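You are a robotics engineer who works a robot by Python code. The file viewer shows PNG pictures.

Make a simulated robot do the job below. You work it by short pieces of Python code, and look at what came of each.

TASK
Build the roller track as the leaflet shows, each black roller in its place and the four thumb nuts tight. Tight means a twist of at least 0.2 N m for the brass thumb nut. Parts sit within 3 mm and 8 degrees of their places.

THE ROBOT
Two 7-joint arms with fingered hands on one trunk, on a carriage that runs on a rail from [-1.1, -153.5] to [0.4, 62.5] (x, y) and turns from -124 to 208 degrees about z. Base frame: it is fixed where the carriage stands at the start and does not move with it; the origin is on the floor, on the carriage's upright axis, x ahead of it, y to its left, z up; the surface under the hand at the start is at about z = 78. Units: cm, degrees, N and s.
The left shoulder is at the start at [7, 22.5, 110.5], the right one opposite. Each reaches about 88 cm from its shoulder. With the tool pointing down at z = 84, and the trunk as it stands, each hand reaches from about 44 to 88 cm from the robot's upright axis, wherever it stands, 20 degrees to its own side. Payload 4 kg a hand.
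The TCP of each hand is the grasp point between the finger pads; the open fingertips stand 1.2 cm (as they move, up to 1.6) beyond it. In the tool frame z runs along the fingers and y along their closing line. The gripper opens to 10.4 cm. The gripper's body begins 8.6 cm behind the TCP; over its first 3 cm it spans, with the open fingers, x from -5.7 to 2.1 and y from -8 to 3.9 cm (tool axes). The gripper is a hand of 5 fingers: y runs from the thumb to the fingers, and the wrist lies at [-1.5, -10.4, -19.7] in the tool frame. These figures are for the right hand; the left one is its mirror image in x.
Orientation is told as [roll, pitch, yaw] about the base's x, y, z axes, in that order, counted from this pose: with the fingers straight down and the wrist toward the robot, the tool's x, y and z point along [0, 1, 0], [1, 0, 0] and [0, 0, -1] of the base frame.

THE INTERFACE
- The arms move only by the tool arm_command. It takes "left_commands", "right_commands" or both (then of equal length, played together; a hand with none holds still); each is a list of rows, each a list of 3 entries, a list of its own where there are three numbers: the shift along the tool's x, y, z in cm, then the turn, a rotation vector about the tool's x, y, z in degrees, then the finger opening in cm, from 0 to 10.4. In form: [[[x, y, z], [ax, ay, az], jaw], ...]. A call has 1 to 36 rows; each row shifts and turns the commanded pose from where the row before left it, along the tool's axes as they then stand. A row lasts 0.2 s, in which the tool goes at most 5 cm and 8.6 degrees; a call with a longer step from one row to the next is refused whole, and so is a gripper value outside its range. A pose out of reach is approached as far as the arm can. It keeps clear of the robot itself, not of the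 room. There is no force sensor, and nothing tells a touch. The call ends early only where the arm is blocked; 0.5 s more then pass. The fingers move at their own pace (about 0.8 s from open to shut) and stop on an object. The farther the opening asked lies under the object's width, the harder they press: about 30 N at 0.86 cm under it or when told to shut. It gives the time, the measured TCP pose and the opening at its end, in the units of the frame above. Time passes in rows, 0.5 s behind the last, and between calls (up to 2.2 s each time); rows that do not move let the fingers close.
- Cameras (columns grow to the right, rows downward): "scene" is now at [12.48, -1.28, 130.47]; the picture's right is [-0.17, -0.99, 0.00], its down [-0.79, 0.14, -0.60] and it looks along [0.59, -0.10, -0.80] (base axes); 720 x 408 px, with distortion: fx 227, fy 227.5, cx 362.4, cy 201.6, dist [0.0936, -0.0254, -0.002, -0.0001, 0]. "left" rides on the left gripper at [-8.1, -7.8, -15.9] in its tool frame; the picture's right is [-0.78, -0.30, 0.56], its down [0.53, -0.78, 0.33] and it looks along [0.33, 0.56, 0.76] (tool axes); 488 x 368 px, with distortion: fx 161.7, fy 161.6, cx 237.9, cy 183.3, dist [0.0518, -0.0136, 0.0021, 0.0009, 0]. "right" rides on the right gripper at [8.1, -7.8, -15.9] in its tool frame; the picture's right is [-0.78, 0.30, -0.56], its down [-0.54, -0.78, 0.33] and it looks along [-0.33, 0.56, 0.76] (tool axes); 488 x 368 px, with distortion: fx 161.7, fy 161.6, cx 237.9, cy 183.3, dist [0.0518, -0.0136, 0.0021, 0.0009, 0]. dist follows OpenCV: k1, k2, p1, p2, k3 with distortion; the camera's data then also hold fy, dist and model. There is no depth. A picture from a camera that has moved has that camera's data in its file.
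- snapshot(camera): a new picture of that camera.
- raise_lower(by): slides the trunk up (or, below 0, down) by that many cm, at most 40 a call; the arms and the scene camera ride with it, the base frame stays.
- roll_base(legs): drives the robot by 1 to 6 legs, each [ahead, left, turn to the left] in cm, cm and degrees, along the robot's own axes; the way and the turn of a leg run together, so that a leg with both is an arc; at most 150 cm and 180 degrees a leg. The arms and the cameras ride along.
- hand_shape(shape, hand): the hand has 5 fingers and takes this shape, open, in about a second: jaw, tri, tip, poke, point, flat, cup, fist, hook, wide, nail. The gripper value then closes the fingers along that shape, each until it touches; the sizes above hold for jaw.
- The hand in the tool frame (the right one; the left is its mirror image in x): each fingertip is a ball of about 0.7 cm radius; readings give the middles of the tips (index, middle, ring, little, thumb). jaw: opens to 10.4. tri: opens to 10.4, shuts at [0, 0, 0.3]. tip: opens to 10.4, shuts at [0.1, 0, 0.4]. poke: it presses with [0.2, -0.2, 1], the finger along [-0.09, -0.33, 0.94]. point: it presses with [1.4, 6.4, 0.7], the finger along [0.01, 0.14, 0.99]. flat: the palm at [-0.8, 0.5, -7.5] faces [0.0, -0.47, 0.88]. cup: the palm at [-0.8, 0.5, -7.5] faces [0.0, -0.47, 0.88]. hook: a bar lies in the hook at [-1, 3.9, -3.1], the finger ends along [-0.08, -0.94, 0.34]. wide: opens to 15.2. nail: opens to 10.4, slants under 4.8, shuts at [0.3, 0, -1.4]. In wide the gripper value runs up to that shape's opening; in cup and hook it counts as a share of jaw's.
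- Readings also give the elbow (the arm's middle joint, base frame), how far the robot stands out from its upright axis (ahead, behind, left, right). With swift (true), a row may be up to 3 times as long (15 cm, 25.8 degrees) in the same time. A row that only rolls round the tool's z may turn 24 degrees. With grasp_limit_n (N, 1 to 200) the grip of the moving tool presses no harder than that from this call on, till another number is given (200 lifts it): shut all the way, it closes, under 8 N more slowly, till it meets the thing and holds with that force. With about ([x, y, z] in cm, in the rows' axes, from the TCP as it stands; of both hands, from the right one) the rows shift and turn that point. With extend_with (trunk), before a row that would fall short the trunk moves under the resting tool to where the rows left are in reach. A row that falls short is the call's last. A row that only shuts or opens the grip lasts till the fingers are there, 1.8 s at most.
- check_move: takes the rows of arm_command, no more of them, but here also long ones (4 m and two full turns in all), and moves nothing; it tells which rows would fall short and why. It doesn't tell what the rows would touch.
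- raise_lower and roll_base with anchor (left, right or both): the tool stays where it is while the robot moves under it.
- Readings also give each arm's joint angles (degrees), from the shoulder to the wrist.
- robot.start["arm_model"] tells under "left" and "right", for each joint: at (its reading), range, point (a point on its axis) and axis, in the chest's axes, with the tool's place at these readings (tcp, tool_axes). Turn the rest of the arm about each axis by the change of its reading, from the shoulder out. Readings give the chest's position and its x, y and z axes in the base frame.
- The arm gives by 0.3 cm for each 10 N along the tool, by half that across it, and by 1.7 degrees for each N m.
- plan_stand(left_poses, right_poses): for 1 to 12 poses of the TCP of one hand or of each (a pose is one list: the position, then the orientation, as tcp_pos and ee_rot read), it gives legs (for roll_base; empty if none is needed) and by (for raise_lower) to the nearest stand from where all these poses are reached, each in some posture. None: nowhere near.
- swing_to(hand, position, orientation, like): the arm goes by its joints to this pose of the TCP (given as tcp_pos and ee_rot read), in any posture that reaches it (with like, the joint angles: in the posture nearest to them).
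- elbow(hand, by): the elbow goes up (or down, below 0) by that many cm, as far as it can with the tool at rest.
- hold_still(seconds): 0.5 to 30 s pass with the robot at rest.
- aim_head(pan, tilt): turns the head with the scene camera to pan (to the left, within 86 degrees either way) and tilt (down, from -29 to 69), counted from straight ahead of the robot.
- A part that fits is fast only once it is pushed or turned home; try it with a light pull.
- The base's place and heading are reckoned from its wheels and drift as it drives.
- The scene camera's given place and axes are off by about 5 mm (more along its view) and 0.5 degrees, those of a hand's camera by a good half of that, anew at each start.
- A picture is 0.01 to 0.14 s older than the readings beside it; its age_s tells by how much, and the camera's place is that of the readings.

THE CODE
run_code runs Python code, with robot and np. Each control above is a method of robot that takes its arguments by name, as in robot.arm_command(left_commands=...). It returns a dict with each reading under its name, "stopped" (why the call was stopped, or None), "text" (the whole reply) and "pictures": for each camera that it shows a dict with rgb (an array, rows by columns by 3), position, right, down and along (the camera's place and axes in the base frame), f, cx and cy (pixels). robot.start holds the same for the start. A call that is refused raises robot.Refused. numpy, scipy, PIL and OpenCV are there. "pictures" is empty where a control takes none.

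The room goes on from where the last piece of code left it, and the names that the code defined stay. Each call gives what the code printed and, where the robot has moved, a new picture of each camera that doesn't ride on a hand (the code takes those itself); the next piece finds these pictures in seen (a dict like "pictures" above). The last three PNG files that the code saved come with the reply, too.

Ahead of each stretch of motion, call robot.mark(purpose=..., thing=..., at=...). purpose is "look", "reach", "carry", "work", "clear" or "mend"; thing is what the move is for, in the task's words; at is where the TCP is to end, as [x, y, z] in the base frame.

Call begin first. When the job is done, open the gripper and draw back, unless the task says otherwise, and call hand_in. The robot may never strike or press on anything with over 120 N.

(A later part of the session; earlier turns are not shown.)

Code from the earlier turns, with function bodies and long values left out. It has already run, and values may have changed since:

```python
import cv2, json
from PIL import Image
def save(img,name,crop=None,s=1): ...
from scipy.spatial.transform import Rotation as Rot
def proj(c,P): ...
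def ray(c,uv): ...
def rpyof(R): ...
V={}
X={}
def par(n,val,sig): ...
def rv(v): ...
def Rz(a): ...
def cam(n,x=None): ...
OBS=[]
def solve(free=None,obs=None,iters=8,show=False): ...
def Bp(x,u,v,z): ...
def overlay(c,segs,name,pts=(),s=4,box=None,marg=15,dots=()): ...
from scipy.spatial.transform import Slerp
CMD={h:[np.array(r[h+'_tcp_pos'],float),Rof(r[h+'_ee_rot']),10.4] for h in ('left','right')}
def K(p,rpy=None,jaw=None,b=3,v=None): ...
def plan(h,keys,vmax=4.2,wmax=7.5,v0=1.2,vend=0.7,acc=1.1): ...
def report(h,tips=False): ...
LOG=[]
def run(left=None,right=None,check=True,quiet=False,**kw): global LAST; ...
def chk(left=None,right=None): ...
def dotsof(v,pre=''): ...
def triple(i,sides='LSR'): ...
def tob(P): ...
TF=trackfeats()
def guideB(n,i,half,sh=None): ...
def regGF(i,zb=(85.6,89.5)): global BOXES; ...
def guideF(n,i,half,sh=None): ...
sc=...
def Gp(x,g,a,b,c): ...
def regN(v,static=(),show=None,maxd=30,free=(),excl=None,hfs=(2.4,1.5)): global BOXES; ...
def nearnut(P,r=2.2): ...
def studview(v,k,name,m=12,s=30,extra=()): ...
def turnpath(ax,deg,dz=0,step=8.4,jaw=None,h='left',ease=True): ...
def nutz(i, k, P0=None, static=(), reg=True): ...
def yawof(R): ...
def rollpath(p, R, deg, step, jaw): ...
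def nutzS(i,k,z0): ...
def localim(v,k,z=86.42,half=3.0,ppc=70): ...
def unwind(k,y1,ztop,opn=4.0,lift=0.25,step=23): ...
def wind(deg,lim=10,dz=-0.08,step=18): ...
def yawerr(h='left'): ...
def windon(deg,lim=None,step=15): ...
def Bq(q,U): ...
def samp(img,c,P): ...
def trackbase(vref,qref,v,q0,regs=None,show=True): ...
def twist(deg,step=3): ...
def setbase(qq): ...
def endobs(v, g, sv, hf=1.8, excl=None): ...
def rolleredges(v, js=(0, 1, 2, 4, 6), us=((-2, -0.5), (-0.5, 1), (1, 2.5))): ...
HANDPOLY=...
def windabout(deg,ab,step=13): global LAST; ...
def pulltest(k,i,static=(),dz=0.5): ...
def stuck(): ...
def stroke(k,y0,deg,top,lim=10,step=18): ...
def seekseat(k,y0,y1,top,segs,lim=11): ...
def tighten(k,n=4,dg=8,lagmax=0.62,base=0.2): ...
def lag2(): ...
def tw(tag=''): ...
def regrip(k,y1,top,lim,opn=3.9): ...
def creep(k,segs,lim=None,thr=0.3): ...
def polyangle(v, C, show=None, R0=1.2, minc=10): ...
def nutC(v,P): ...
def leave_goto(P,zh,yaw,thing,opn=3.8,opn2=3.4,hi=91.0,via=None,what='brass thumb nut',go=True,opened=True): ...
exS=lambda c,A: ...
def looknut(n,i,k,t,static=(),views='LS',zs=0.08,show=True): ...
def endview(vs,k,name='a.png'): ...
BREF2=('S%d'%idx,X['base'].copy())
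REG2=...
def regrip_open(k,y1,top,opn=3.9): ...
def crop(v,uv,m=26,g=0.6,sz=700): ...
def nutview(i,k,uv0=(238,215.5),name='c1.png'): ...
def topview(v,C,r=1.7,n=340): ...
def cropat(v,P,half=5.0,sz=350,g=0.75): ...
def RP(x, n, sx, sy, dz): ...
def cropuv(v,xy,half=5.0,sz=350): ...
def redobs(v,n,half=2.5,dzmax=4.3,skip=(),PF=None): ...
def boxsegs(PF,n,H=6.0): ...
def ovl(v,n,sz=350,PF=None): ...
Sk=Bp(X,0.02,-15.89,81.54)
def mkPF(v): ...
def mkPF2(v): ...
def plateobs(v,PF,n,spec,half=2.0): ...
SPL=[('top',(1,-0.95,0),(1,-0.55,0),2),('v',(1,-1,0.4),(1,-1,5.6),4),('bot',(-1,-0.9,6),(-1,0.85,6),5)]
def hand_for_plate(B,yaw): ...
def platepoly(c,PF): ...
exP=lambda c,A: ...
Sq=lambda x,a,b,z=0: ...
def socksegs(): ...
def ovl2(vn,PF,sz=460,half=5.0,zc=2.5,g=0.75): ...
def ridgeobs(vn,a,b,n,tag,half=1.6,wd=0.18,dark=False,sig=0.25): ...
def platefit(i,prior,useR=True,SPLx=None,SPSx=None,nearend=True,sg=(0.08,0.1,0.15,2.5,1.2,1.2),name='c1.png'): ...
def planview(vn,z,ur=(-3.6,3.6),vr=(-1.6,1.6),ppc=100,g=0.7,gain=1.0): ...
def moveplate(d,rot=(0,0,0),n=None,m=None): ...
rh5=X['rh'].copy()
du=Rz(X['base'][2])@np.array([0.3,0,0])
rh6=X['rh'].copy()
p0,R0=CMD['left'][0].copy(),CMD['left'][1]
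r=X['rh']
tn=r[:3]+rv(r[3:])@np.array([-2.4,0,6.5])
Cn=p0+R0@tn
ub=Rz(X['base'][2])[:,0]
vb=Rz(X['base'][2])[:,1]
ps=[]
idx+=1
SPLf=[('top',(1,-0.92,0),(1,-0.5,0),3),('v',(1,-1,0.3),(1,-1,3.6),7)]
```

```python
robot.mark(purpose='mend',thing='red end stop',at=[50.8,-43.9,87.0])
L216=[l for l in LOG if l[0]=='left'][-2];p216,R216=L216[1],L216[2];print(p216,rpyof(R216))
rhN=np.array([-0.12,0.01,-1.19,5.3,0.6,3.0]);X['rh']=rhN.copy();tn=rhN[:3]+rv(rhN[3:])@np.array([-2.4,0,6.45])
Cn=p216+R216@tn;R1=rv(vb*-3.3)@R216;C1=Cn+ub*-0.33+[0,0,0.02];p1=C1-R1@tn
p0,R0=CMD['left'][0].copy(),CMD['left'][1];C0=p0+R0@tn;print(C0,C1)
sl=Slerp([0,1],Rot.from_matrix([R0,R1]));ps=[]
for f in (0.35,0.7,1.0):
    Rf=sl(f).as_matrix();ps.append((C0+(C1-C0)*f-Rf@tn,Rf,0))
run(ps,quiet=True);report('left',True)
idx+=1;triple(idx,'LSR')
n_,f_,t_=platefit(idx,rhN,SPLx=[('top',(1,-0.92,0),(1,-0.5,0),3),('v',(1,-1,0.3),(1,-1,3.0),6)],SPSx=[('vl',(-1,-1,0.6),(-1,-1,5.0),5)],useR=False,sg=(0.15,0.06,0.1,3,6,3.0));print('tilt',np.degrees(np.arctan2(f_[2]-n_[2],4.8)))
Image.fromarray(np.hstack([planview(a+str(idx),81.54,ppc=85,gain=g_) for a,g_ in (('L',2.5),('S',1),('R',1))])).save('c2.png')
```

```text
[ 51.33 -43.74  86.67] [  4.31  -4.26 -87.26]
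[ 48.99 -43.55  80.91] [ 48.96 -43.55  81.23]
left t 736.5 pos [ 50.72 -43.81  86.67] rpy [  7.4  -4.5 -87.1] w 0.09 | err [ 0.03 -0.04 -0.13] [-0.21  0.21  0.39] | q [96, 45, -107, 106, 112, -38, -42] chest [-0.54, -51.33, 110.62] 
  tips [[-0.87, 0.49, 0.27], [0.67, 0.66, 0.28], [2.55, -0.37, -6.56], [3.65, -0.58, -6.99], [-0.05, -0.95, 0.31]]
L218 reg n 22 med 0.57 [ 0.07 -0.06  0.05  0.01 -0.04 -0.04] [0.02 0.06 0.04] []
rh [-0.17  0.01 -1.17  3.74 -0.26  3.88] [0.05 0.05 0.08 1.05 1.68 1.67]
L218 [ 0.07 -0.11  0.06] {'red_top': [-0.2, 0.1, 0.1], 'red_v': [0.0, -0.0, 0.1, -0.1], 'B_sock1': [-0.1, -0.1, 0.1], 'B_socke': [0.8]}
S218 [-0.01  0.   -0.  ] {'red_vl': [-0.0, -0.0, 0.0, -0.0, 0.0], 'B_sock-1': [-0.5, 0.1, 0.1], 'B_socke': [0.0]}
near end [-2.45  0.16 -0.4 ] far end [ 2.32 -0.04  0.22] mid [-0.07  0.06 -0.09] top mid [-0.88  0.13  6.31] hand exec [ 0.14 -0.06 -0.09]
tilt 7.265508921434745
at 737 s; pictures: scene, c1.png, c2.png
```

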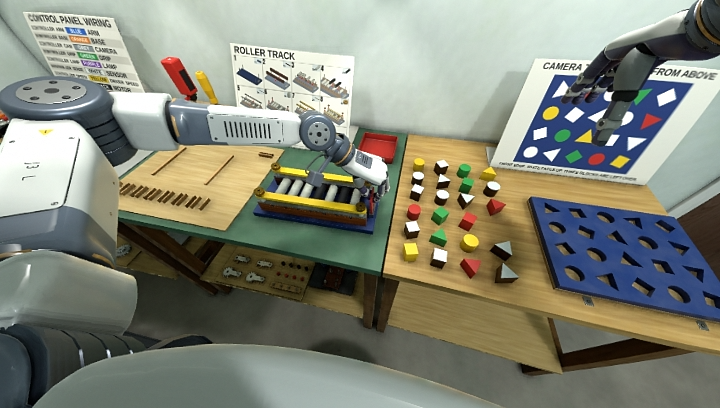

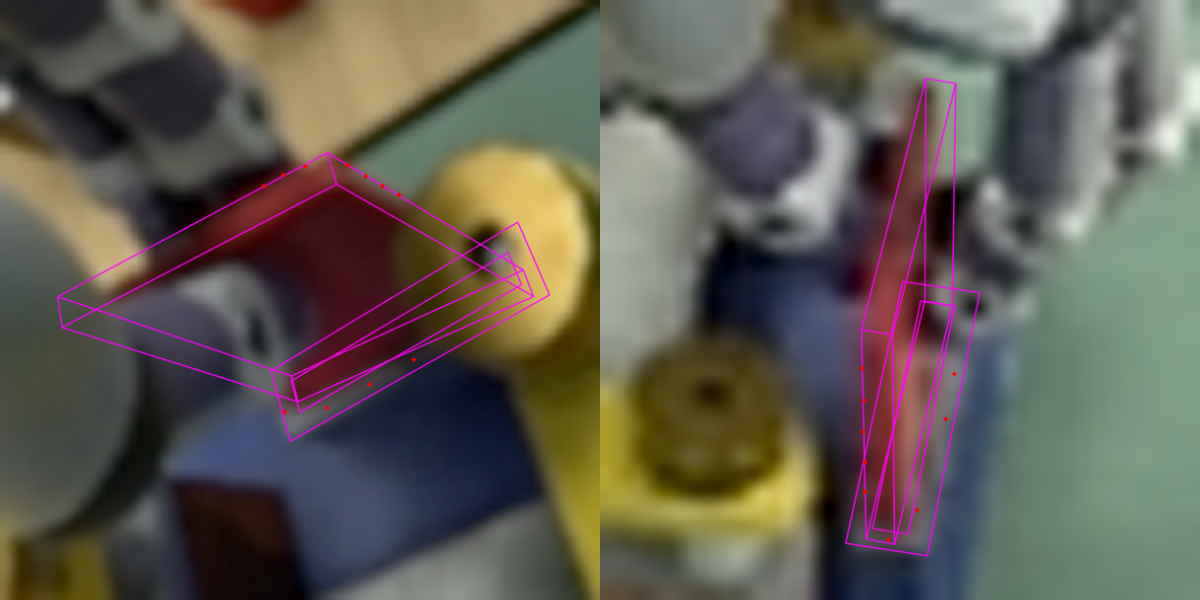

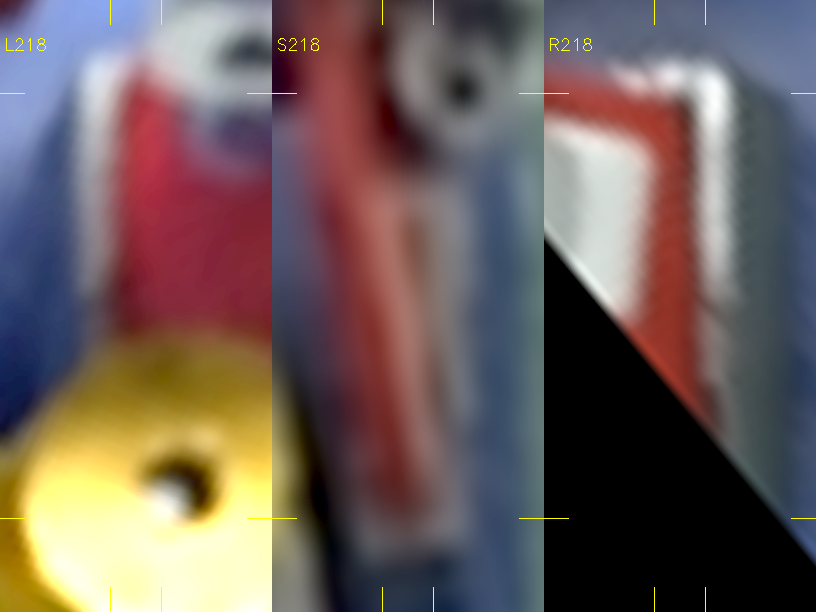

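```python
robot.mark(purpose='carry',thing='red end stop',at=[51.4,-43.9,85.4])
p0,R0=CMD['left'][0].copy(),CMD['left'][1];Cn=p0+R0@tn;ps=[]
for du_,dz_,an in ((0,-0.25,0),(0,-0.45,0.8),(0.0,-0.55,2.8),(0.02,-0.6,5.0),(0.04,-0.62,7.2)):
    R1=rv(vb*an)@R0;ps.append((Cn+ub*du_+[0,0,dz_]-R1@tn,R1,0))
run(ps,quiet=True);report('left',True)
idx+=1;triple(idx,'LSR')
n_,f_,t_=platefit(idx,rhN,SPLx=[('top',(1,-0.92,0),(1,-0.5,0),3),('v',(1,-1,0.3),(1,-1,3.0),6)],SPSx=[('vl',(-1,-1,0.6),(-1,-1,4.4),5)],useR=False,sg=(0.15,0.06,0.1,3,6,3.0));print('tilt',np.degrees(np.arctan2(f_[2]-n_[2],4.8)))
```

```text
left t 737.9 pos [ 51.4  -43.77  85.96] rpy [  0.5  -4.4 -86.7] w 0.21 | err [-0.01 -0.03  0.04] [-0.2  -0.11  0.28] | q [93, 42, -104, 99, 119, -44, -46] chest [-0.52, -51.33, 110.63] 
  tips [[-0.92, 0.62, 0.32], [1.17, 0.59, 0.3], [2.55, -0.37, -6.56], [3.65, -0.58, -6.99], [-0.07, -0.96, 0.14]]
L219 reg n 19 med 0.72 [ 0.05  0.09  0.05 -0.   -0.01  0.  ] [0.02 0.07 0.04] []
rh [ 0.03  0.   -1.17  4.31 -0.89  3.5 ] [0.04 0.05 0.08 1.08 1.2  1.64]
L219 [ 0.05 -0.    0.05] {'red_top': [-0.1, 0.1, -0.1], 'red_v': [0.1, 0.0, 0.1, -0.1, -0.2, 0.1], 'B_sock1': [-0.1]}
S219 [-0. -0. -0.] {'red_vl': [-0.0, -0.1, -0.1, 0.0, 0.1], 'B_sock-1': [-0.3, 0.1, 0.0], 'B_socke': [0.0]}
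near end [-2.45  0.05 -0.79] far end [ 2.36 -0.12 -0.81] mid [-0.04 -0.04 -0.8 ] top mid [-0.02 -0.02  5.65] hand exec [-0.05 -0.23  0.1 ]
tilt -0.24333295947065162
at 738 s; pictures: scene, c1.png
```

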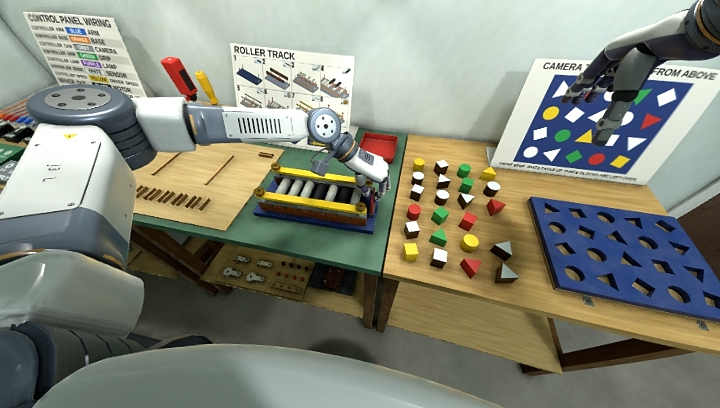

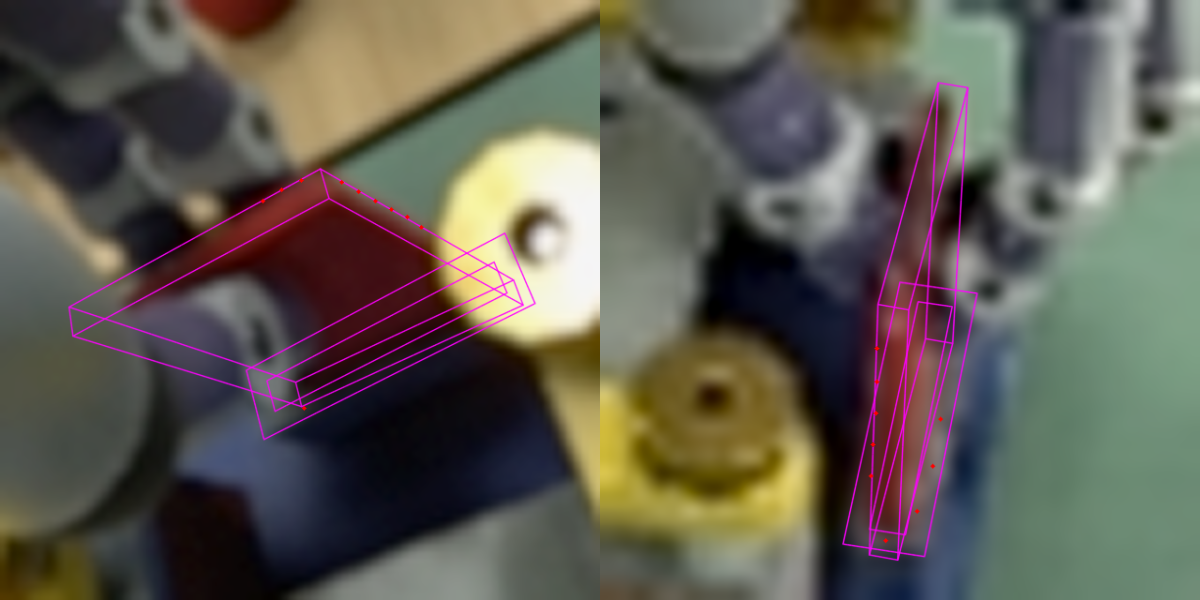

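```python
robot.mark(purpose='work',thing='red end stop',at=[51.4,-43.9,85.2])
p0,R0=CMD['left'][0].copy(),CMD['left'][1]
run([(p0+[0.02,0,-dz_],R0,0) for dz_ in (0.35,0.7,1.0,1.25)],quiet=True);report('left',True)
idx+=1;triple(idx,'LSR');rh7=X['rh'].copy()
def pf(i,pr): 
    a=platefit(i,pr,SPLx=[('top',(1,-0.92,0),(1,-0.5,0),3),('v',(1,-1,0.3),(1,-1,3.0),6)],SPSx=[('vl',(-1,-1,0.6),(-1,-1,4.0),5)],useR=False,sg=(0.15,0.06,0.25,3,4,3.0));print('tilt',np.degrees(np.arctan2(a[1][2]-a[0][2],4.8)));return a
n_,f_,t_=pf(idx,rh7)
```

```text
left t 738.9 pos [ 51.26 -43.99  85.26] rpy [  0.7  -4.6 -86.6] w 0.24 | err [-0.17 -0.25  0.59] [-0.39 -0.32  0.4 ] | q [92, 42, -104, 98, 118, -44, -46] chest [-0.55, -51.36, 110.73] 
  tips [[-0.88, 0.47, 0.35], [1.17, 0.59, 0.3], [2.55, -0.37, -6.56], [3.65, -0.58, -6.99], [-0.07, -0.96, 0.14]]
L220 reg n 17 med 0.67 [-0.03 -0.05 -0.01  0.01 -0.01 -0.  ] [0.02 0.07 0.04] []
rh [-0.02  0.01 -1.23  4.89 -1.39  3.9 ] [0.05 0.05 0.11 1.32 1.48 1.71]
L220 [-0.03 -0.05 -0.01] {'red_top': [-0.1, -0.0, 0.1], 'red_v': [0.0, 0.0, -0.1, 0.0, 0.0], 'B_sock1': [-0.6, 0.8]}
S220 [-0.01  0.02 -0.01] {'red_vl': [0.0, -0.0, 0.0, 0.0, 0.0], 'B_sock-1': [0.4, 0.0, -1.4], 'B_socke': [0.1]}
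near end [-2.51  0.15 -1.28] far end [ 2.3  -0.05 -1.33] mid [-0.11  0.05 -1.3 ] top mid [-0.05  0.01  5.15] hand exec [-0.04 -0.2   0.79]
tilt -0.5336238128063767
at 739 s; pictures: scene, c1.png
```

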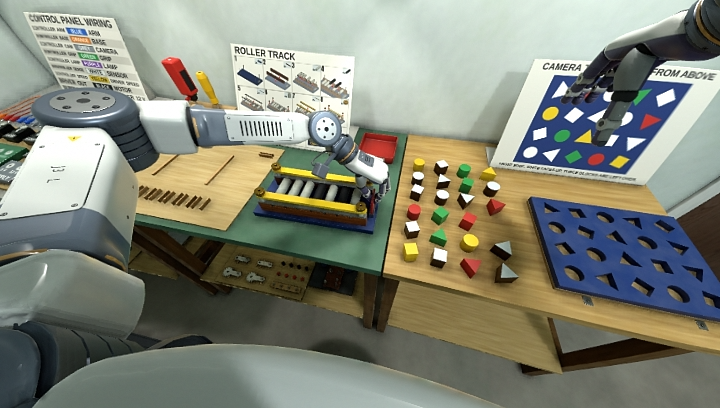

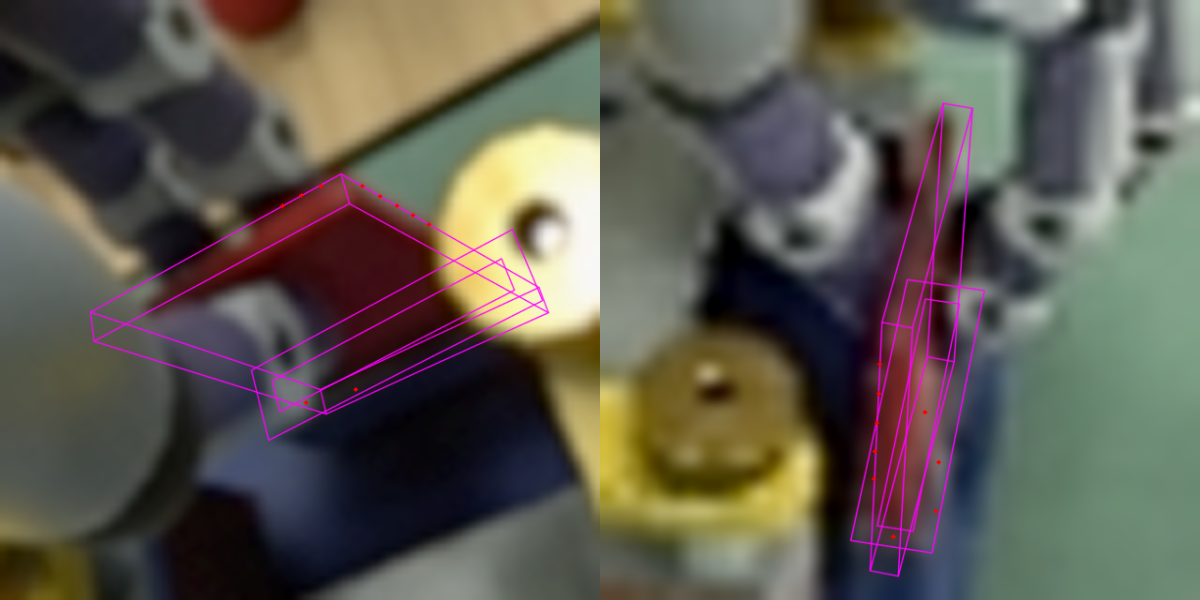

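```python
pd,R0=CMD['left'][0].copy(),CMD['left'][1]
run([(pd+[0,0,dz_],R0,0) for dz_ in (0.4,0.75,1.05)],quiet=True);report('left',True)
idx+=1;triple(idx,'LSR');rh8=X['rh'].copy()
n_,f_,t_=pf(idx,rh8)
```

```text
left t 739.9 pos [ 51.27 -44.01  85.79] rpy [  0.6  -4.4 -86.6] w 0.26 | err [-0.16 -0.27  0.07] [-0.19 -0.21  0.39] | q [92, 42, -104, 99, 118, -44, -46] chest [-0.46, -51.34, 110.68] 
  tips [[-0.88, 0.47, 0.35], [1.17, 0.59, 0.3], [2.55, -0.37, -6.56], [3.65, -0.58, -6.99], [-0.07, -0.96, 0.14]]
L221 reg n 17 med 0.66 [ 0.1  -0.04  0.04  0.01 -0.04 -0.01] [0.02 0.07 0.04] []
rh [ 0.    0.01 -1.12  3.92 -0.9   3.34] [0.05 0.05 0.11 1.28 1.28 1.69]
L221 [ 0.1  -0.03  0.04] {'red_top': [-0.1, 0.1, -0.0], 'red_v': [0.1, -0.0, 0.0, -0.0, -0.0, 0.0], 'B_sock1': [0.1]}
S221 [-0.01 -0.01 -0.01] {'red_vl': [-0.0, -0.1, -0.1, 0.0, 0.1], 'B_sock-1': [-0.4, 0.2, -0.1], 'B_socke': [0.0]}
near end [-2.42  0.02 -0.97] far end [ 2.39 -0.14 -0.99] mid [-0.02 -0.06 -0.98] top mid [-0.   -0.01  5.47] hand exec [-0.02 -0.2   0.17]
tilt -0.12467800083634341
at 740 s; pictures: scene, c1.png
```

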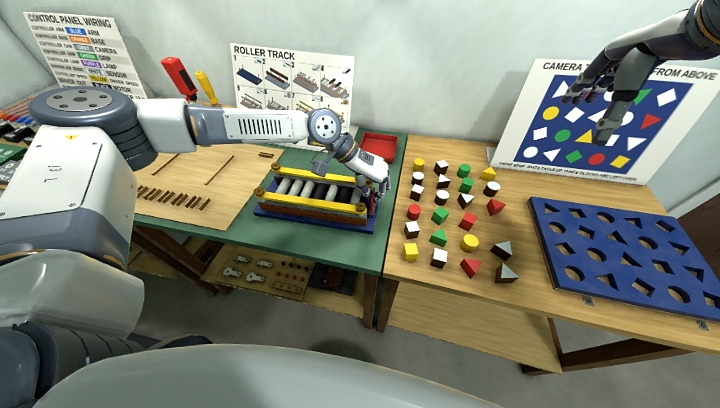

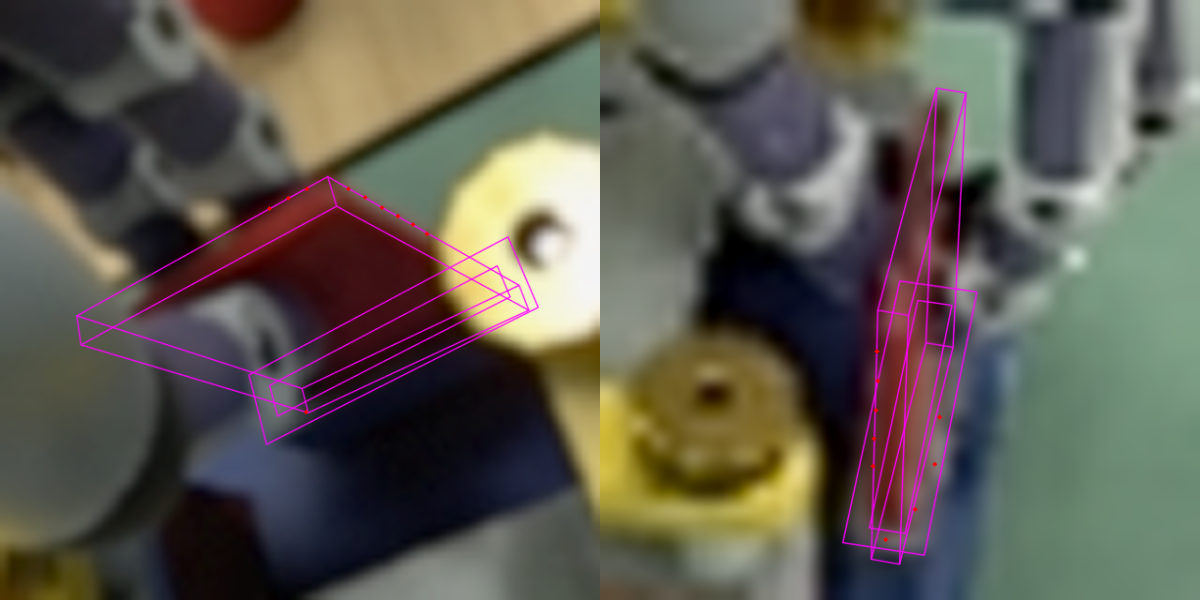

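```python
print({kk:np.round(X[kk],2).tolist() for kk in X if not kk.startswith('v_') and kk.lower().startswith(('b','sock','z','t','g'))})
print(set(t[4] for t in TF));print([np.round(tob(t[1](X)[0]),2) for t in TF if 'b' in t[4].lower()][:6])
# closest views of the leaflet's lower panels
s_=cam('S185');LP=[]
for uv in ((248,127),(286,131),(325,139)):
    d=ray(s_,np.array(uv,float));LP.append(s_['position']+d*(76.3-s_['position'][0])/d[0])
print(LP)
for j,Pp_ in enumerate(LP[:2]):
    cs=[]
    for vn in V:
        c=cam(vn);d=Pp_-c['position'];dist=np.linalg.norm(d)
        if d@c['along']<0.35*dist: continue
        uv=proj(c,Pp_);h,w=c['rgb'].shape[:2]
        if 25<uv[0]<w-25 and 25<uv[1]<h-25 and not(V[vn]['cam']=='left' and cv2.pointPolygonTest(HANDPOLY,(float(uv[0]),float(uv[1])),True)>-10):
            a=np.linalg.norm(np.cross(np.r_[proj(c,Pp_+[0,1,0])-uv,0],np.r_[proj(c,Pp_+[0.25,0,1])-uv,0]));cs.append((round(a,1),vn))
    cs.sort(reverse=True);print(cs[:10])
    def face(vn,Pc,hw=6.5,sz=440):
        c=cam(vn);g=np.linspace(hw,-hw,sz);zz,yy=np.meshgrid(g,g,indexing='ij');Q=Pc+np.c_[0.25*zz.ravel(),yy.ravel(),0.97*zz.ravel()]
        uv=proj(c,Q).reshape(sz,sz,2).astype(np.float32);return cv2.remap(c['rgb'],uv[...,0],uv[...,1],cv2.INTER_CUBIC)
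    Image.fromarray(np.hstack([face(vn,Pp_) for a,vn in cs[:7:3]])).save('c%d.png'%(j+1))
```

```text
{'g1': [59.77, 18.03, -0.46], 'g2': [63.56, 18.01, -0.47], 'z_st': [79.89], 'z_g': [80.15], 'z_r': [82.09], 'base': [50.85, -27.98, 1.9], 'bdim': [6.97, 17.1, 17.15], 'z_b': [80.01], 'z_tip': [87.0], 'z_tab': [78.2], 'base_0': [51.83, -27.86, -0.39], 'z_rt': [83.54], 'bA': [43.45, 22.65, 79.99, -0.28, 0.0], 'bB': [43.45, 27.0, 79.94, -0.02, 0.0], 'gw': [1.03], 'gh': [0.6], 'sock': [0.02, -15.89, 81.54, 2.69, 0.49], 'G1': [60.22, 18.1, 80.12, 0.01, 0.0, -2.59], 'G2': [63.24, 18.06, 80.11, 0.0, 0.0, 1.11], 'z_sT': [83.86], 'G1b': [58.59, 18.2, 83.13, -0.25, 1.66, -3.75], 'G1c': [55.96, -27.71, 88.77, 0.15, 1.0, -1.22], 'G1d': [55.96, -27.71, 88.38, 0.05, 2.64, 0.73], 'G1e': [56.08, -27.61, 87.92, 0.09, 3.58, 0.62], 'G1f': [56.16, -27.8, 87.13, 0.12, 3.57, 0.35], 'G1g': [56.0, -27.72, 86.92, 0.7, 5.26, 0.25], 'G1h': [56.0, -27.75, 86.93, 0.61, 5.9, 0.19], 'G1i': [56.03, -27.76, 86.74, 1.58, 4.94, 0.49], 'G1j': [56.09, -27.75, 86.72, -0.7, 3.89, 0.3], 'G1k': [56.08, -27.8, 86.33, 0.12, 3.05, 0.46], 'G2b': [63.47, 18.04, 80.12, -0.01, 0.1, 1.68], 'G2c': [63.57, 17.87, 83.31, 1.14, 0.79, 1.85], 'G2d': [45.93, -27.73, 89.26, -0.54, 1.47, 0.18], 'GB': [56.07, -27.77, 86.3, 0.0, 0.0, 0.45], 'G2e': [46.01, -27.8, 88.35, -0.02, 2.61, 0.72], 'G2f': [45.88, -27.79, 87.39, 2.35, 3.7, 0.91], 'G2g': [46.1, -27.84, 87.37, 1.07, 2.83, 0.19], 'G2h': [46.09, -27.84, 87.14, 0.13, 2.44, 0.22], 'G2i': [45.98, -27.78, 86.82, -1.06, 2.59, 0.5], 'G2j': [46.09, -27.67, 86.57, -0.73, 2.93, 0.23], 'G2k': [46.06, -27.8, 86.48, 0.12, 3.41, 0.5], 'GFb': [-4.96, 0.03, 86.42, -0.14], 'GBb': [5.05, -0.05, 86.32, -0.19], 'base_1': [51.02, -27.77, 0.64]}
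{'left', 'back', 'right', 'strip', 'front', 'stripend'}
[array([ 6.97, 16.53, 80.01]), array([ 6.97, 13.67, 80.01]), array([ 6.97, 10.82, 80.01]), array([ 6.97,  7.97, 80.01]), array([ 6.97,  5.11, 80.01]), array([ 6.97,  2.26, 80.01])]
[array([76.3 ,  7.51, 83.01]), array([76.3 , -7.35, 83.81]), array([ 76.3 , -21.76,  82.88])]
[(np.float64(78.9), 'L10'), (np.float64(68.4), 'L113'), (np.float64(62.7), 'L9'), (np.float64(61.7), 'L102'), (np.float64(60.8), 'L114'), (np.float64(58.4), 'L17'), (np.float64(55.1), 'L3'), (np.float64(50.8), 'L101'), (np.float64(50.3), 'L67'), (np.float64(49.8), 'L103')]
[(np.float64(143.7), 'L17'), (np.float64(130.0), 'L151'), (np.float64(121.1), 'L150'), (np.float64(115.4), 'L149'), (np.float64(80.8), 'L83'), (np.float64(72.8), 'L2'), (np.float64(69.4), 'L82'), (np.float64(65.6), 'L148'), (np.float64(65.1), 'L81'), (np.float64(60.2), 'L80')]
at 740 s; pictures: c1.png, c2.png
```

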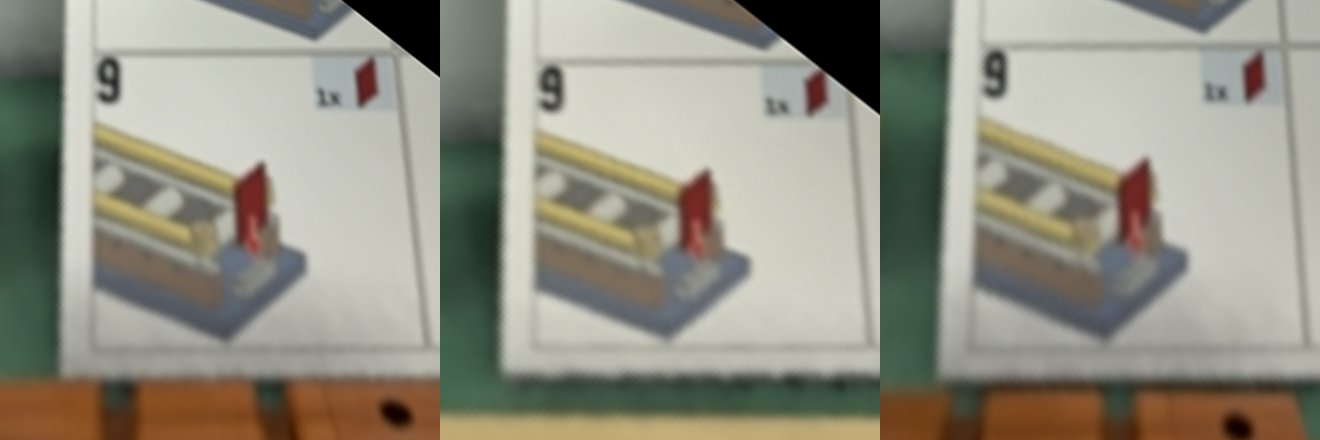

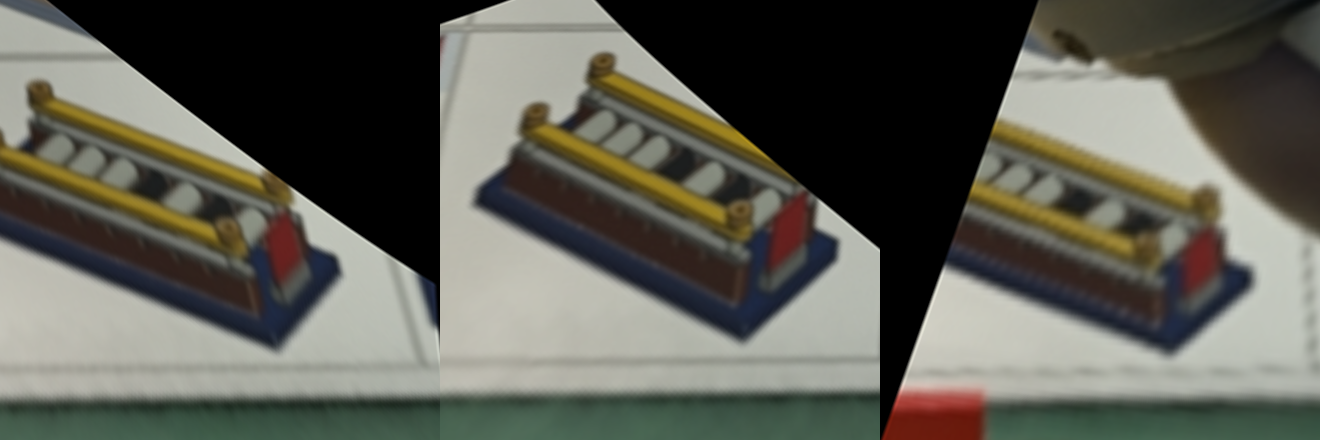

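```python
robot.mark(purpose='work',thing='red end stop',at=[51.4,-43.9,85.2])
run([(pd+[0,0,dz_],R0,0) for dz_ in (1.4,1.7,1.3,0.8,0.3,-0.15,-0.45)],grasp_limit_n=24,quiet=True);report('left',True)
idx+=1;triple(idx,'LSR')
n_,f_,t_=pf(idx,rh8);zpress=t_[2]
```

```text
left t 741.8 pos [ 51.36 -43.96  85.18] rpy [  1.2  -4.7 -86.4] w 0.04 | err [-0.07 -0.22  0.96] [-0.46 -0.82  0.64] | q [94, 42, -106, 99, 120, -43, -46] chest [-0.63, -51.33, 109.91] 
  tips [[-0.7, 0.55, 0.3], [0.63, 0.46, 0.31], [2.55, -0.37, -6.56], [3.65, -0.58, -6.99], [-0.07, -0.96, 0.14]]
L222 reg n 18 med 0.61 [ 0.    0.    0.12  0.01 -0.04 -0.01] [0.02 0.07 0.03] []
rh [-0.11 -0.01 -1.26  5.69 -2.47  5.88] [0.05 0.05 0.11 1.3  1.49 1.68]
L222 [ 0.   -0.08  0.13] {'red_top': [-0.0, 0.0, -0.0], 'red_v': [-0.0, 0.0, -0.0, -0.1, 0.1], 'B_sock1': [-0.2, -0.0]}
S222 [-0.01  0.02 -0.01] {'red_vl': [0.2, 0.0, 0.0, -0.0, -0.0], 'B_sock-1': [0.2, 0.0], 'B_socke': [0.1]}
near end [-2.58  0.2  -1.28] far end [ 2.22 -0.16 -1.37] mid [-0.18  0.02 -1.32] top mid [-0.07 -0.1   5.13] hand exec [ 0.04 -0.33  1.2 ]
tilt -1.0444349154519572
at 742 s; pictures: scene, c1.png
```

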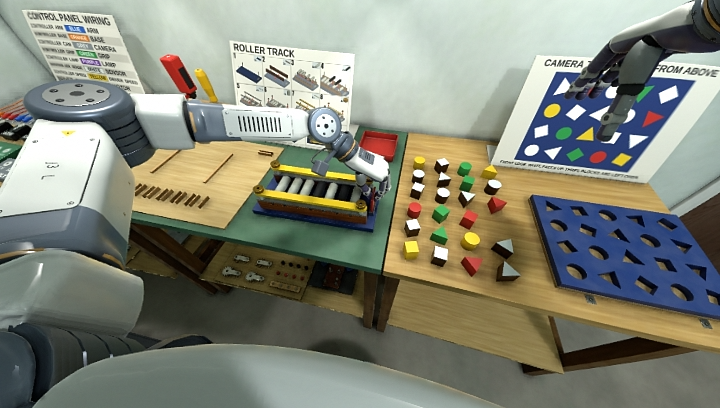

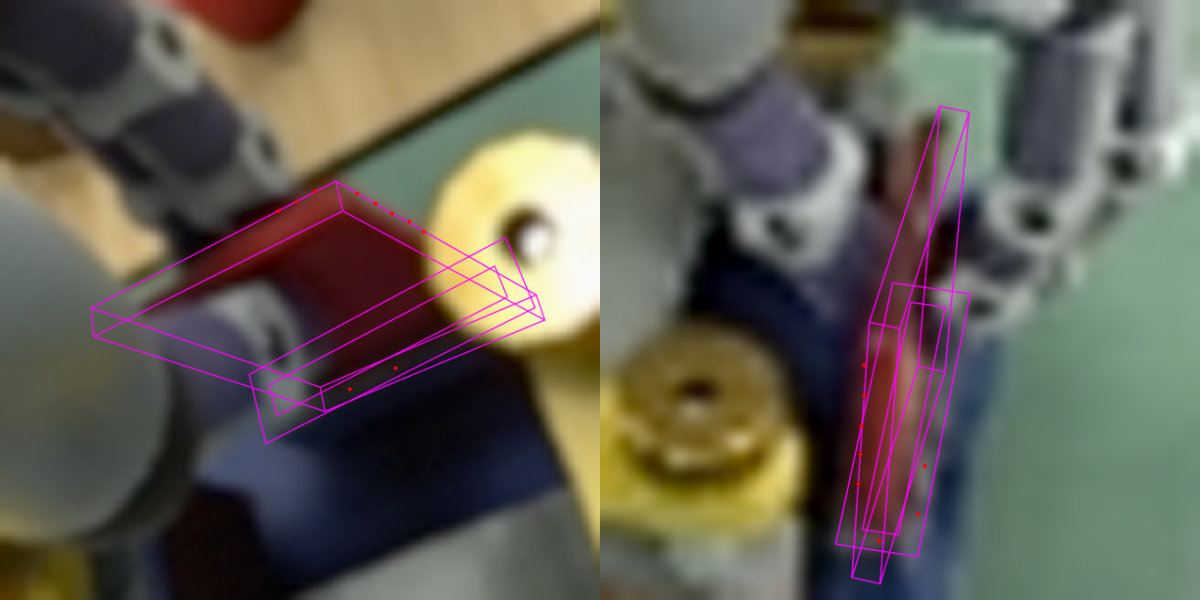

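```python
robot.mark(purpose='clear',thing='red end stop',at=[51.4,-43.7,92.0])
p0,R0=CMD['left'][0].copy(),CMD['left'][1];z0=85.25
pz=lambda z:np.r_[p0[:2],z]
ps=[(pz(84.75),R0,0),(pz(z0),R0,0),(pz(z0),R0,1.9),(pz(z0+0.7),R0,2.0),(pz(z0+2.0),R0,2.2),(pz(z0+3.8),R0,2.8),(pz(z0+5.6),R0,4.0),(pz(92.0),R0,5.0)]
assert 'every row is in reach' in chk(ps)
run(ps)
idx+=1;triple(idx,'LSR');v='L%d'%idx
Image.fromarray(np.hstack([cropat(a+str(idx),Sk+[0,0,2.5],6,460) for a in 'LSR'])).save('c1.png');save(cam(v)['rgb'],'c2.png',None,2.5)
```

```text
8 rows: every row is in reach
left fingertips at the last pose, as now bent (base frame): [[50.7, -44.4, 91.7], [52.0, -44.3, 91.7], [53.8, -42.8, 98.5], [55.0, -42.5, 98.9], [51.4, -43.0, 91.7]]
left t 744.4 pos [ 51.53 -44.12  91.98] rpy [  0.3  -4.7 -86.4] w 4.8 | err [ 0.1  -0.38 -0.02] [-0.51  0.07  0.57] | q [101, 42, -103, 99, 124, -49, -43] chest [-0.43, -51.38, 109.68]
at 744 s; pictures: scene, c1.png, c2.png
```

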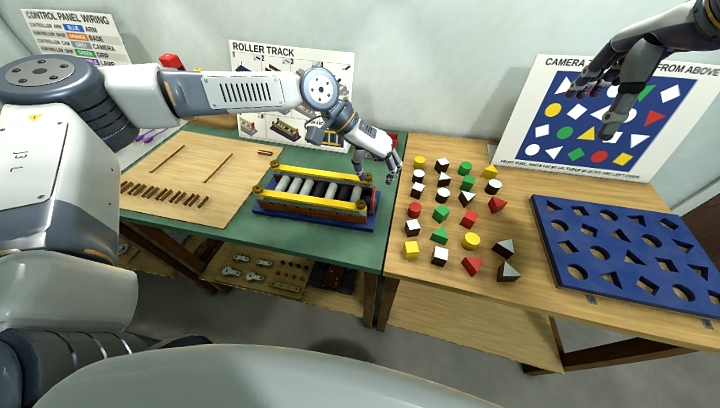

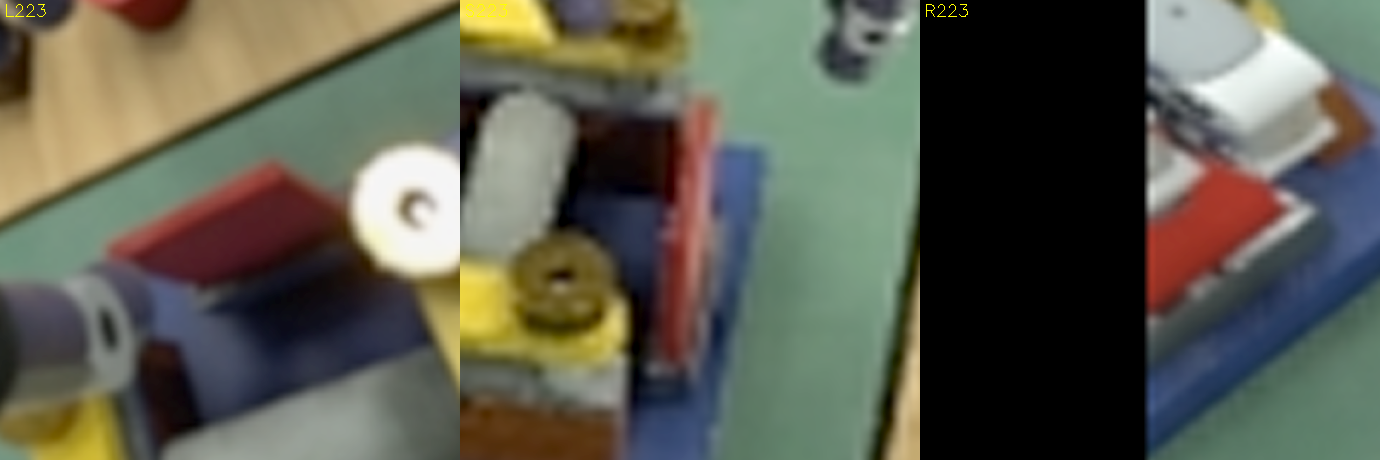

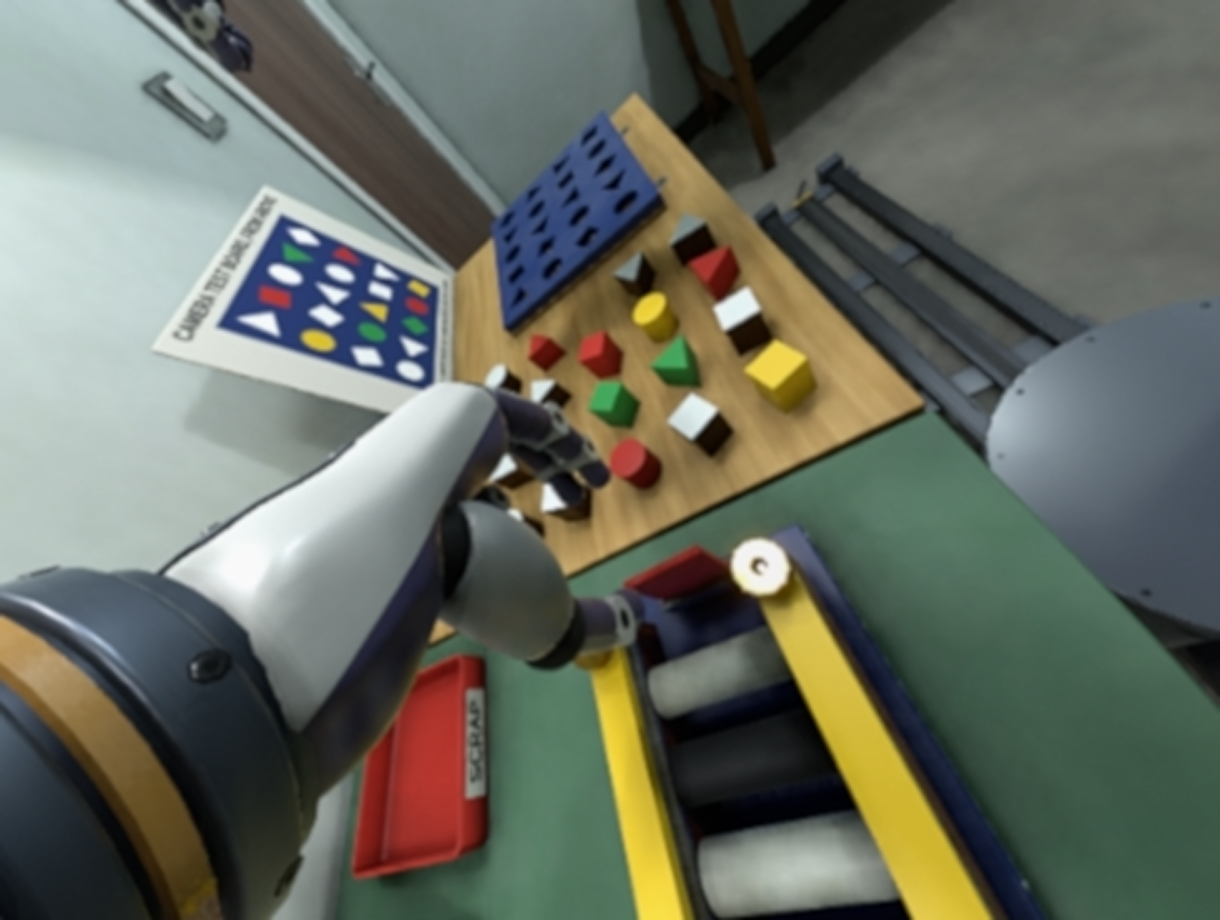

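```python
v,s='L%d'%idx,'S%d'%idx;qq=trackbase(*BREF2,s,X['base'],regs=REG2)
par('rs',[0,0,86.5,0,0,0],[0.3,0.3,0.5,3,3,2])
def PS(x,n,sx,sy,dz):
    r=x[n];d=x['rdim'];l=r[:3]+rv(r[3:])@np.array([sy*d[0],-sx*d[1],-dz]);return Bp(x,0.02+l[0],-15.89+l[1],l[2])
exP=lambda c,A:cv2.pointPolygonTest(cv2.convexHull(proj(c,np.array([PS(X,'rs',a,b,h) for a in (1,-1) for b in (1,-1) for h in (0,5)])).astype(np.float32)),tuple(float(a) for a in proj(c,A)),True)>-3
regN(v,(),excl=exP)
for hf in (2.5,1.5):
    plateobs(v,PS,'rs',[('top',(1,-0.9,0),(1,0.85,0),5),('v',(1,-1,0.3),(1,-1,3.0),4),('vf',(-1,1,1.5),(-1,1,4.2),3)],hf)
    plateobs(s,PS,'rs',[('vl',(-1,-1,0.6),(-1,-1,4.0),4),('tl',(-1,-0.8,0),(-1,0.8,0),4),('tf',(-0.5,1,0),(0.5,1,0),1),('vr',(1,1,0.4),(1,1,2.4),2)],hf)
    solve(free=['rs','v_'+v],obs=[o for o in OBS if o[0] in (v,s) and (o[5].startswith('red_') or o[5].startswith('B_'))],show=True)
Image.fromarray(np.hstack([overlay(cam(a),boxsegs(PS,'rs',4.9),None,s=sc,marg=8,dots=dotsof(a,'red_'))[:560,:700] if False else cv2.resize(overlay(cam(a),boxsegs(PS,'rs',4.9),None,s=12,box=[int(proj(cam(a),Sk+[0,0,2.5])[0])-m,int(proj(cam(a),Sk+[0,0,2.5])[1])-m,int(proj(cam(a),Sk+[0,0,2.5])[0])+m,int(proj(cam(a),Sk+[0,0,2.5])[1])+m],dots=dotsof(a,'red_')),(560,560)) for a,m in ((v,30),(s,20))])).save('c1.png')
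for kk,c0 in (('BL',(55.41,-14.25)),):
    rows_=[l for l in LOG if l[0]=='left' and np.hypot(l[1][0]-c0[0],l[1][1]-c0[1])<0.7 and 87.3<l[1][2]<87.9]
    for l in rows_[-45:]:
        pm,Rm=l[3];print(kk,'yaw %.0f'%rpyof(l[2])[2],'lag %.2f'%Rot.from_matrix(Rm@l[2].T).as_rotvec(degrees=True)[2],'err',np.round(pm-l[1],2))
```

```text
S223 base [ 50.85 -28.01   1.83] shift [0.08 0.01 0.08] rms [0.23 0.2  0.19 0.2  0.23 0.12 0.14 0.22 0.27]
L223 reg n 23 med 0.43 [ 0.03  0.05  0.11  0.   -0.08 -0.  ] [0.03 0.07 0.04] []
rms 1.37 n 43
rs [ 0.    0.02 86.49  0.46  1.41 -0.32] [0.06 0.04 0.12 1.13 1.39 0.52]
rms 0.73 n 46
rs [-0.    0.08 86.55 -0.46  0.93  0.02] [0.06 0.03 0.12 0.81 1.28 0.48]
BL yaw -90 lag 0.05 err [ 0.04 -0.06 -0.01]
BL yaw 105 lag -0.40 err [-0.03 -0.09  0.17]
BL yaw 165 lag 0.10 err [-0.02 -0.08 -0.14]
BL yaw 105 lag 0.20 err [0.03 0.09 0.01]
BL yaw 165 lag 0.30 err [-0.19  0.   -0.14]
BL yaw 105 lag 0.20 err [ 0.03 -0.02 -0.16]
BL yaw -45 lag 0.20 err [ 0.01 -0.14 -0.09]
BL yaw -120 lag 0.60 err [-0.21  0.07 -0.11]
BL yaw -120 lag 0.40 err [-0.15  0.16 -0.01]
BL yaw -128 lag 0.50 err [ 0.18  0.04 -0.03]
BL yaw -136 lag 0.30 err [-0.15  0.18 -0.07]
BL yaw -144 lag 0.10 err [ 0.18 -0.35  0.02]
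BL yaw -110 lag 0.20 err [-0.03 -0.1  -0.1 ]
BL yaw -110 lag 0.20 err [-0.04 -0.12 -0.15]
BL yaw -113 lag 0.30 err [-0.03 -0.06 -0.14]
BL yaw -116 lag 0.40 err [-0.04 -0.09 -0.12]
BL yaw -119 lag 0.50 err [-0.03 -0.09 -0.11]
BL yaw -122 lag 0.50 err [-0.09 -0.03 -0.12]
BL yaw -125 lag 0.20 err [ 0.03 -0.14 -0.2 ]
BL yaw -160 lag 0.40 err [ 0.05 -0.2  -0.07]
BL yaw 165 lag 0.40 err [-0.06 -0.13  0.01]
BL yaw 60 lag 0.10 err [0.02 0.1  0.01]
BL yaw 60 lag 0.20 err [ 0.11  0.06 -0.05]
BL yaw 54 lag 0.20 err [ 0.12  0.05 -0.05]
BL yaw 48 lag 0.60 err [ 0.08  0.01 -0.06]
BL yaw 42 lag 0.50 err [-0.03  0.07 -0.07]
BL yaw 36 lag 0.80 err [-0.05  0.04 -0.07]
BL yaw 30 lag 0.60 err [-0.07  0.04 -0.05]
BL yaw 30 lag 0.20 err [ 0.01 -0.08 -0.05]
BL yaw 30 lag 0.20 err [-0.02 -0.02 -0.09]
BL yaw 25 lag 0.70 err [-0.07  0.09 -0.08]
BL yaw 20 lag 0.50 err [-0.08  0.06 -0.08]
BL yaw 15 lag 0.40 err [-0.17  0.07 -0.03]
BL yaw 10 lag 0.40 err [-0.12  0.02 -0.02]
BL yaw 5 lag 0.80 err [ 0.05 -0.07 -0.1 ]
BL yaw 5 lag 0.40 err [ 0.08 -0.04 -0.23]
BL yaw 5 lag 0.20 err [-0.12 -0.13 -0.2 ]
BL yaw -0 lag 0.40 err [-0.05 -0.01 -0.11]
BL yaw -5 lag 0.50 err [-0.03 -0.01 -0.12]
BL yaw -10 lag 0.30 err [-0.04 -0.02 -0.12]
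BL yaw -15 lag 0.50 err [-0.05 -0.03 -0.11]
BL yaw -20 lag 0.70 err [-0.24 -0.09 -0.15]
BL yaw -25 lag 0.90 err [-0.29 -0.09 -0.16]
BL yaw -25 lag 0.50 err [-0.04  0.   -0.27]
at 744 s; pictures: c1.png
```

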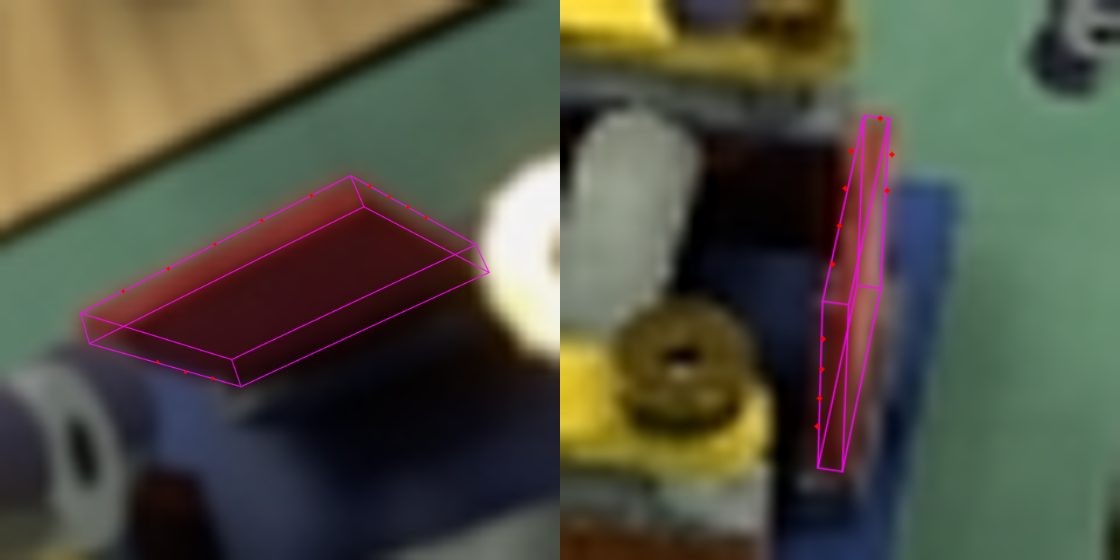

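```python
T=np.array([48.0,-14.0,107.0])
ps=plan('left',[K([50.8,-41.5,98.0],[0,0,-80],7.0,b=4),K(T,[0,0,-15],10.4)],v0=1.2,vend=0.6)
assert 'every row is in reach' in chk(ps)
robot.mark(purpose='clear',thing='finished roller track',at=T.tolist())
run(ps)
idx+=1;triple(idx,'LSR');v,s='L%d'%idx,'S%d'%idx
save(cam(s)['rgb'],'c1.png',(215,95,405,245),7);save(cam(v)['rgb'],'c2.png',None,2.5)
print(trackbase(*BREF2,s,X['base'],regs=REG2))
```

```text
13 rows: every row is in reach
left fingertips at the last pose, as now bent (base frame): [[50.6, -15.7, 106.4], [51.0, -14.0, 106.4], [47.7, -11.4, 112.3], [47.8, -10.3, 113.0], [44.6, -13.3, 106.5]]
left t 747.4 pos [ 47.78 -14.11 106.59] rpy [ -0.4  -0.1 -14.5] w 10.29 | err [-0.22 -0.11 -0.41] [-0.41  0.01  0.5 ] | q [134, 81, -109, 112, 95, -74, 18] chest [-0.41, -51.42, 110.47] 
S224 base [ 50.87 -27.98   1.9 ] shift [0.1  0.04 0.15] rms [0.14 0.2  0.32 0.2  0.18 0.15 0.22 0.16 0.29]
[ 50.87 -27.98   1.9 ]
at 747 s; pictures: scene, c1.png, c2.png
```

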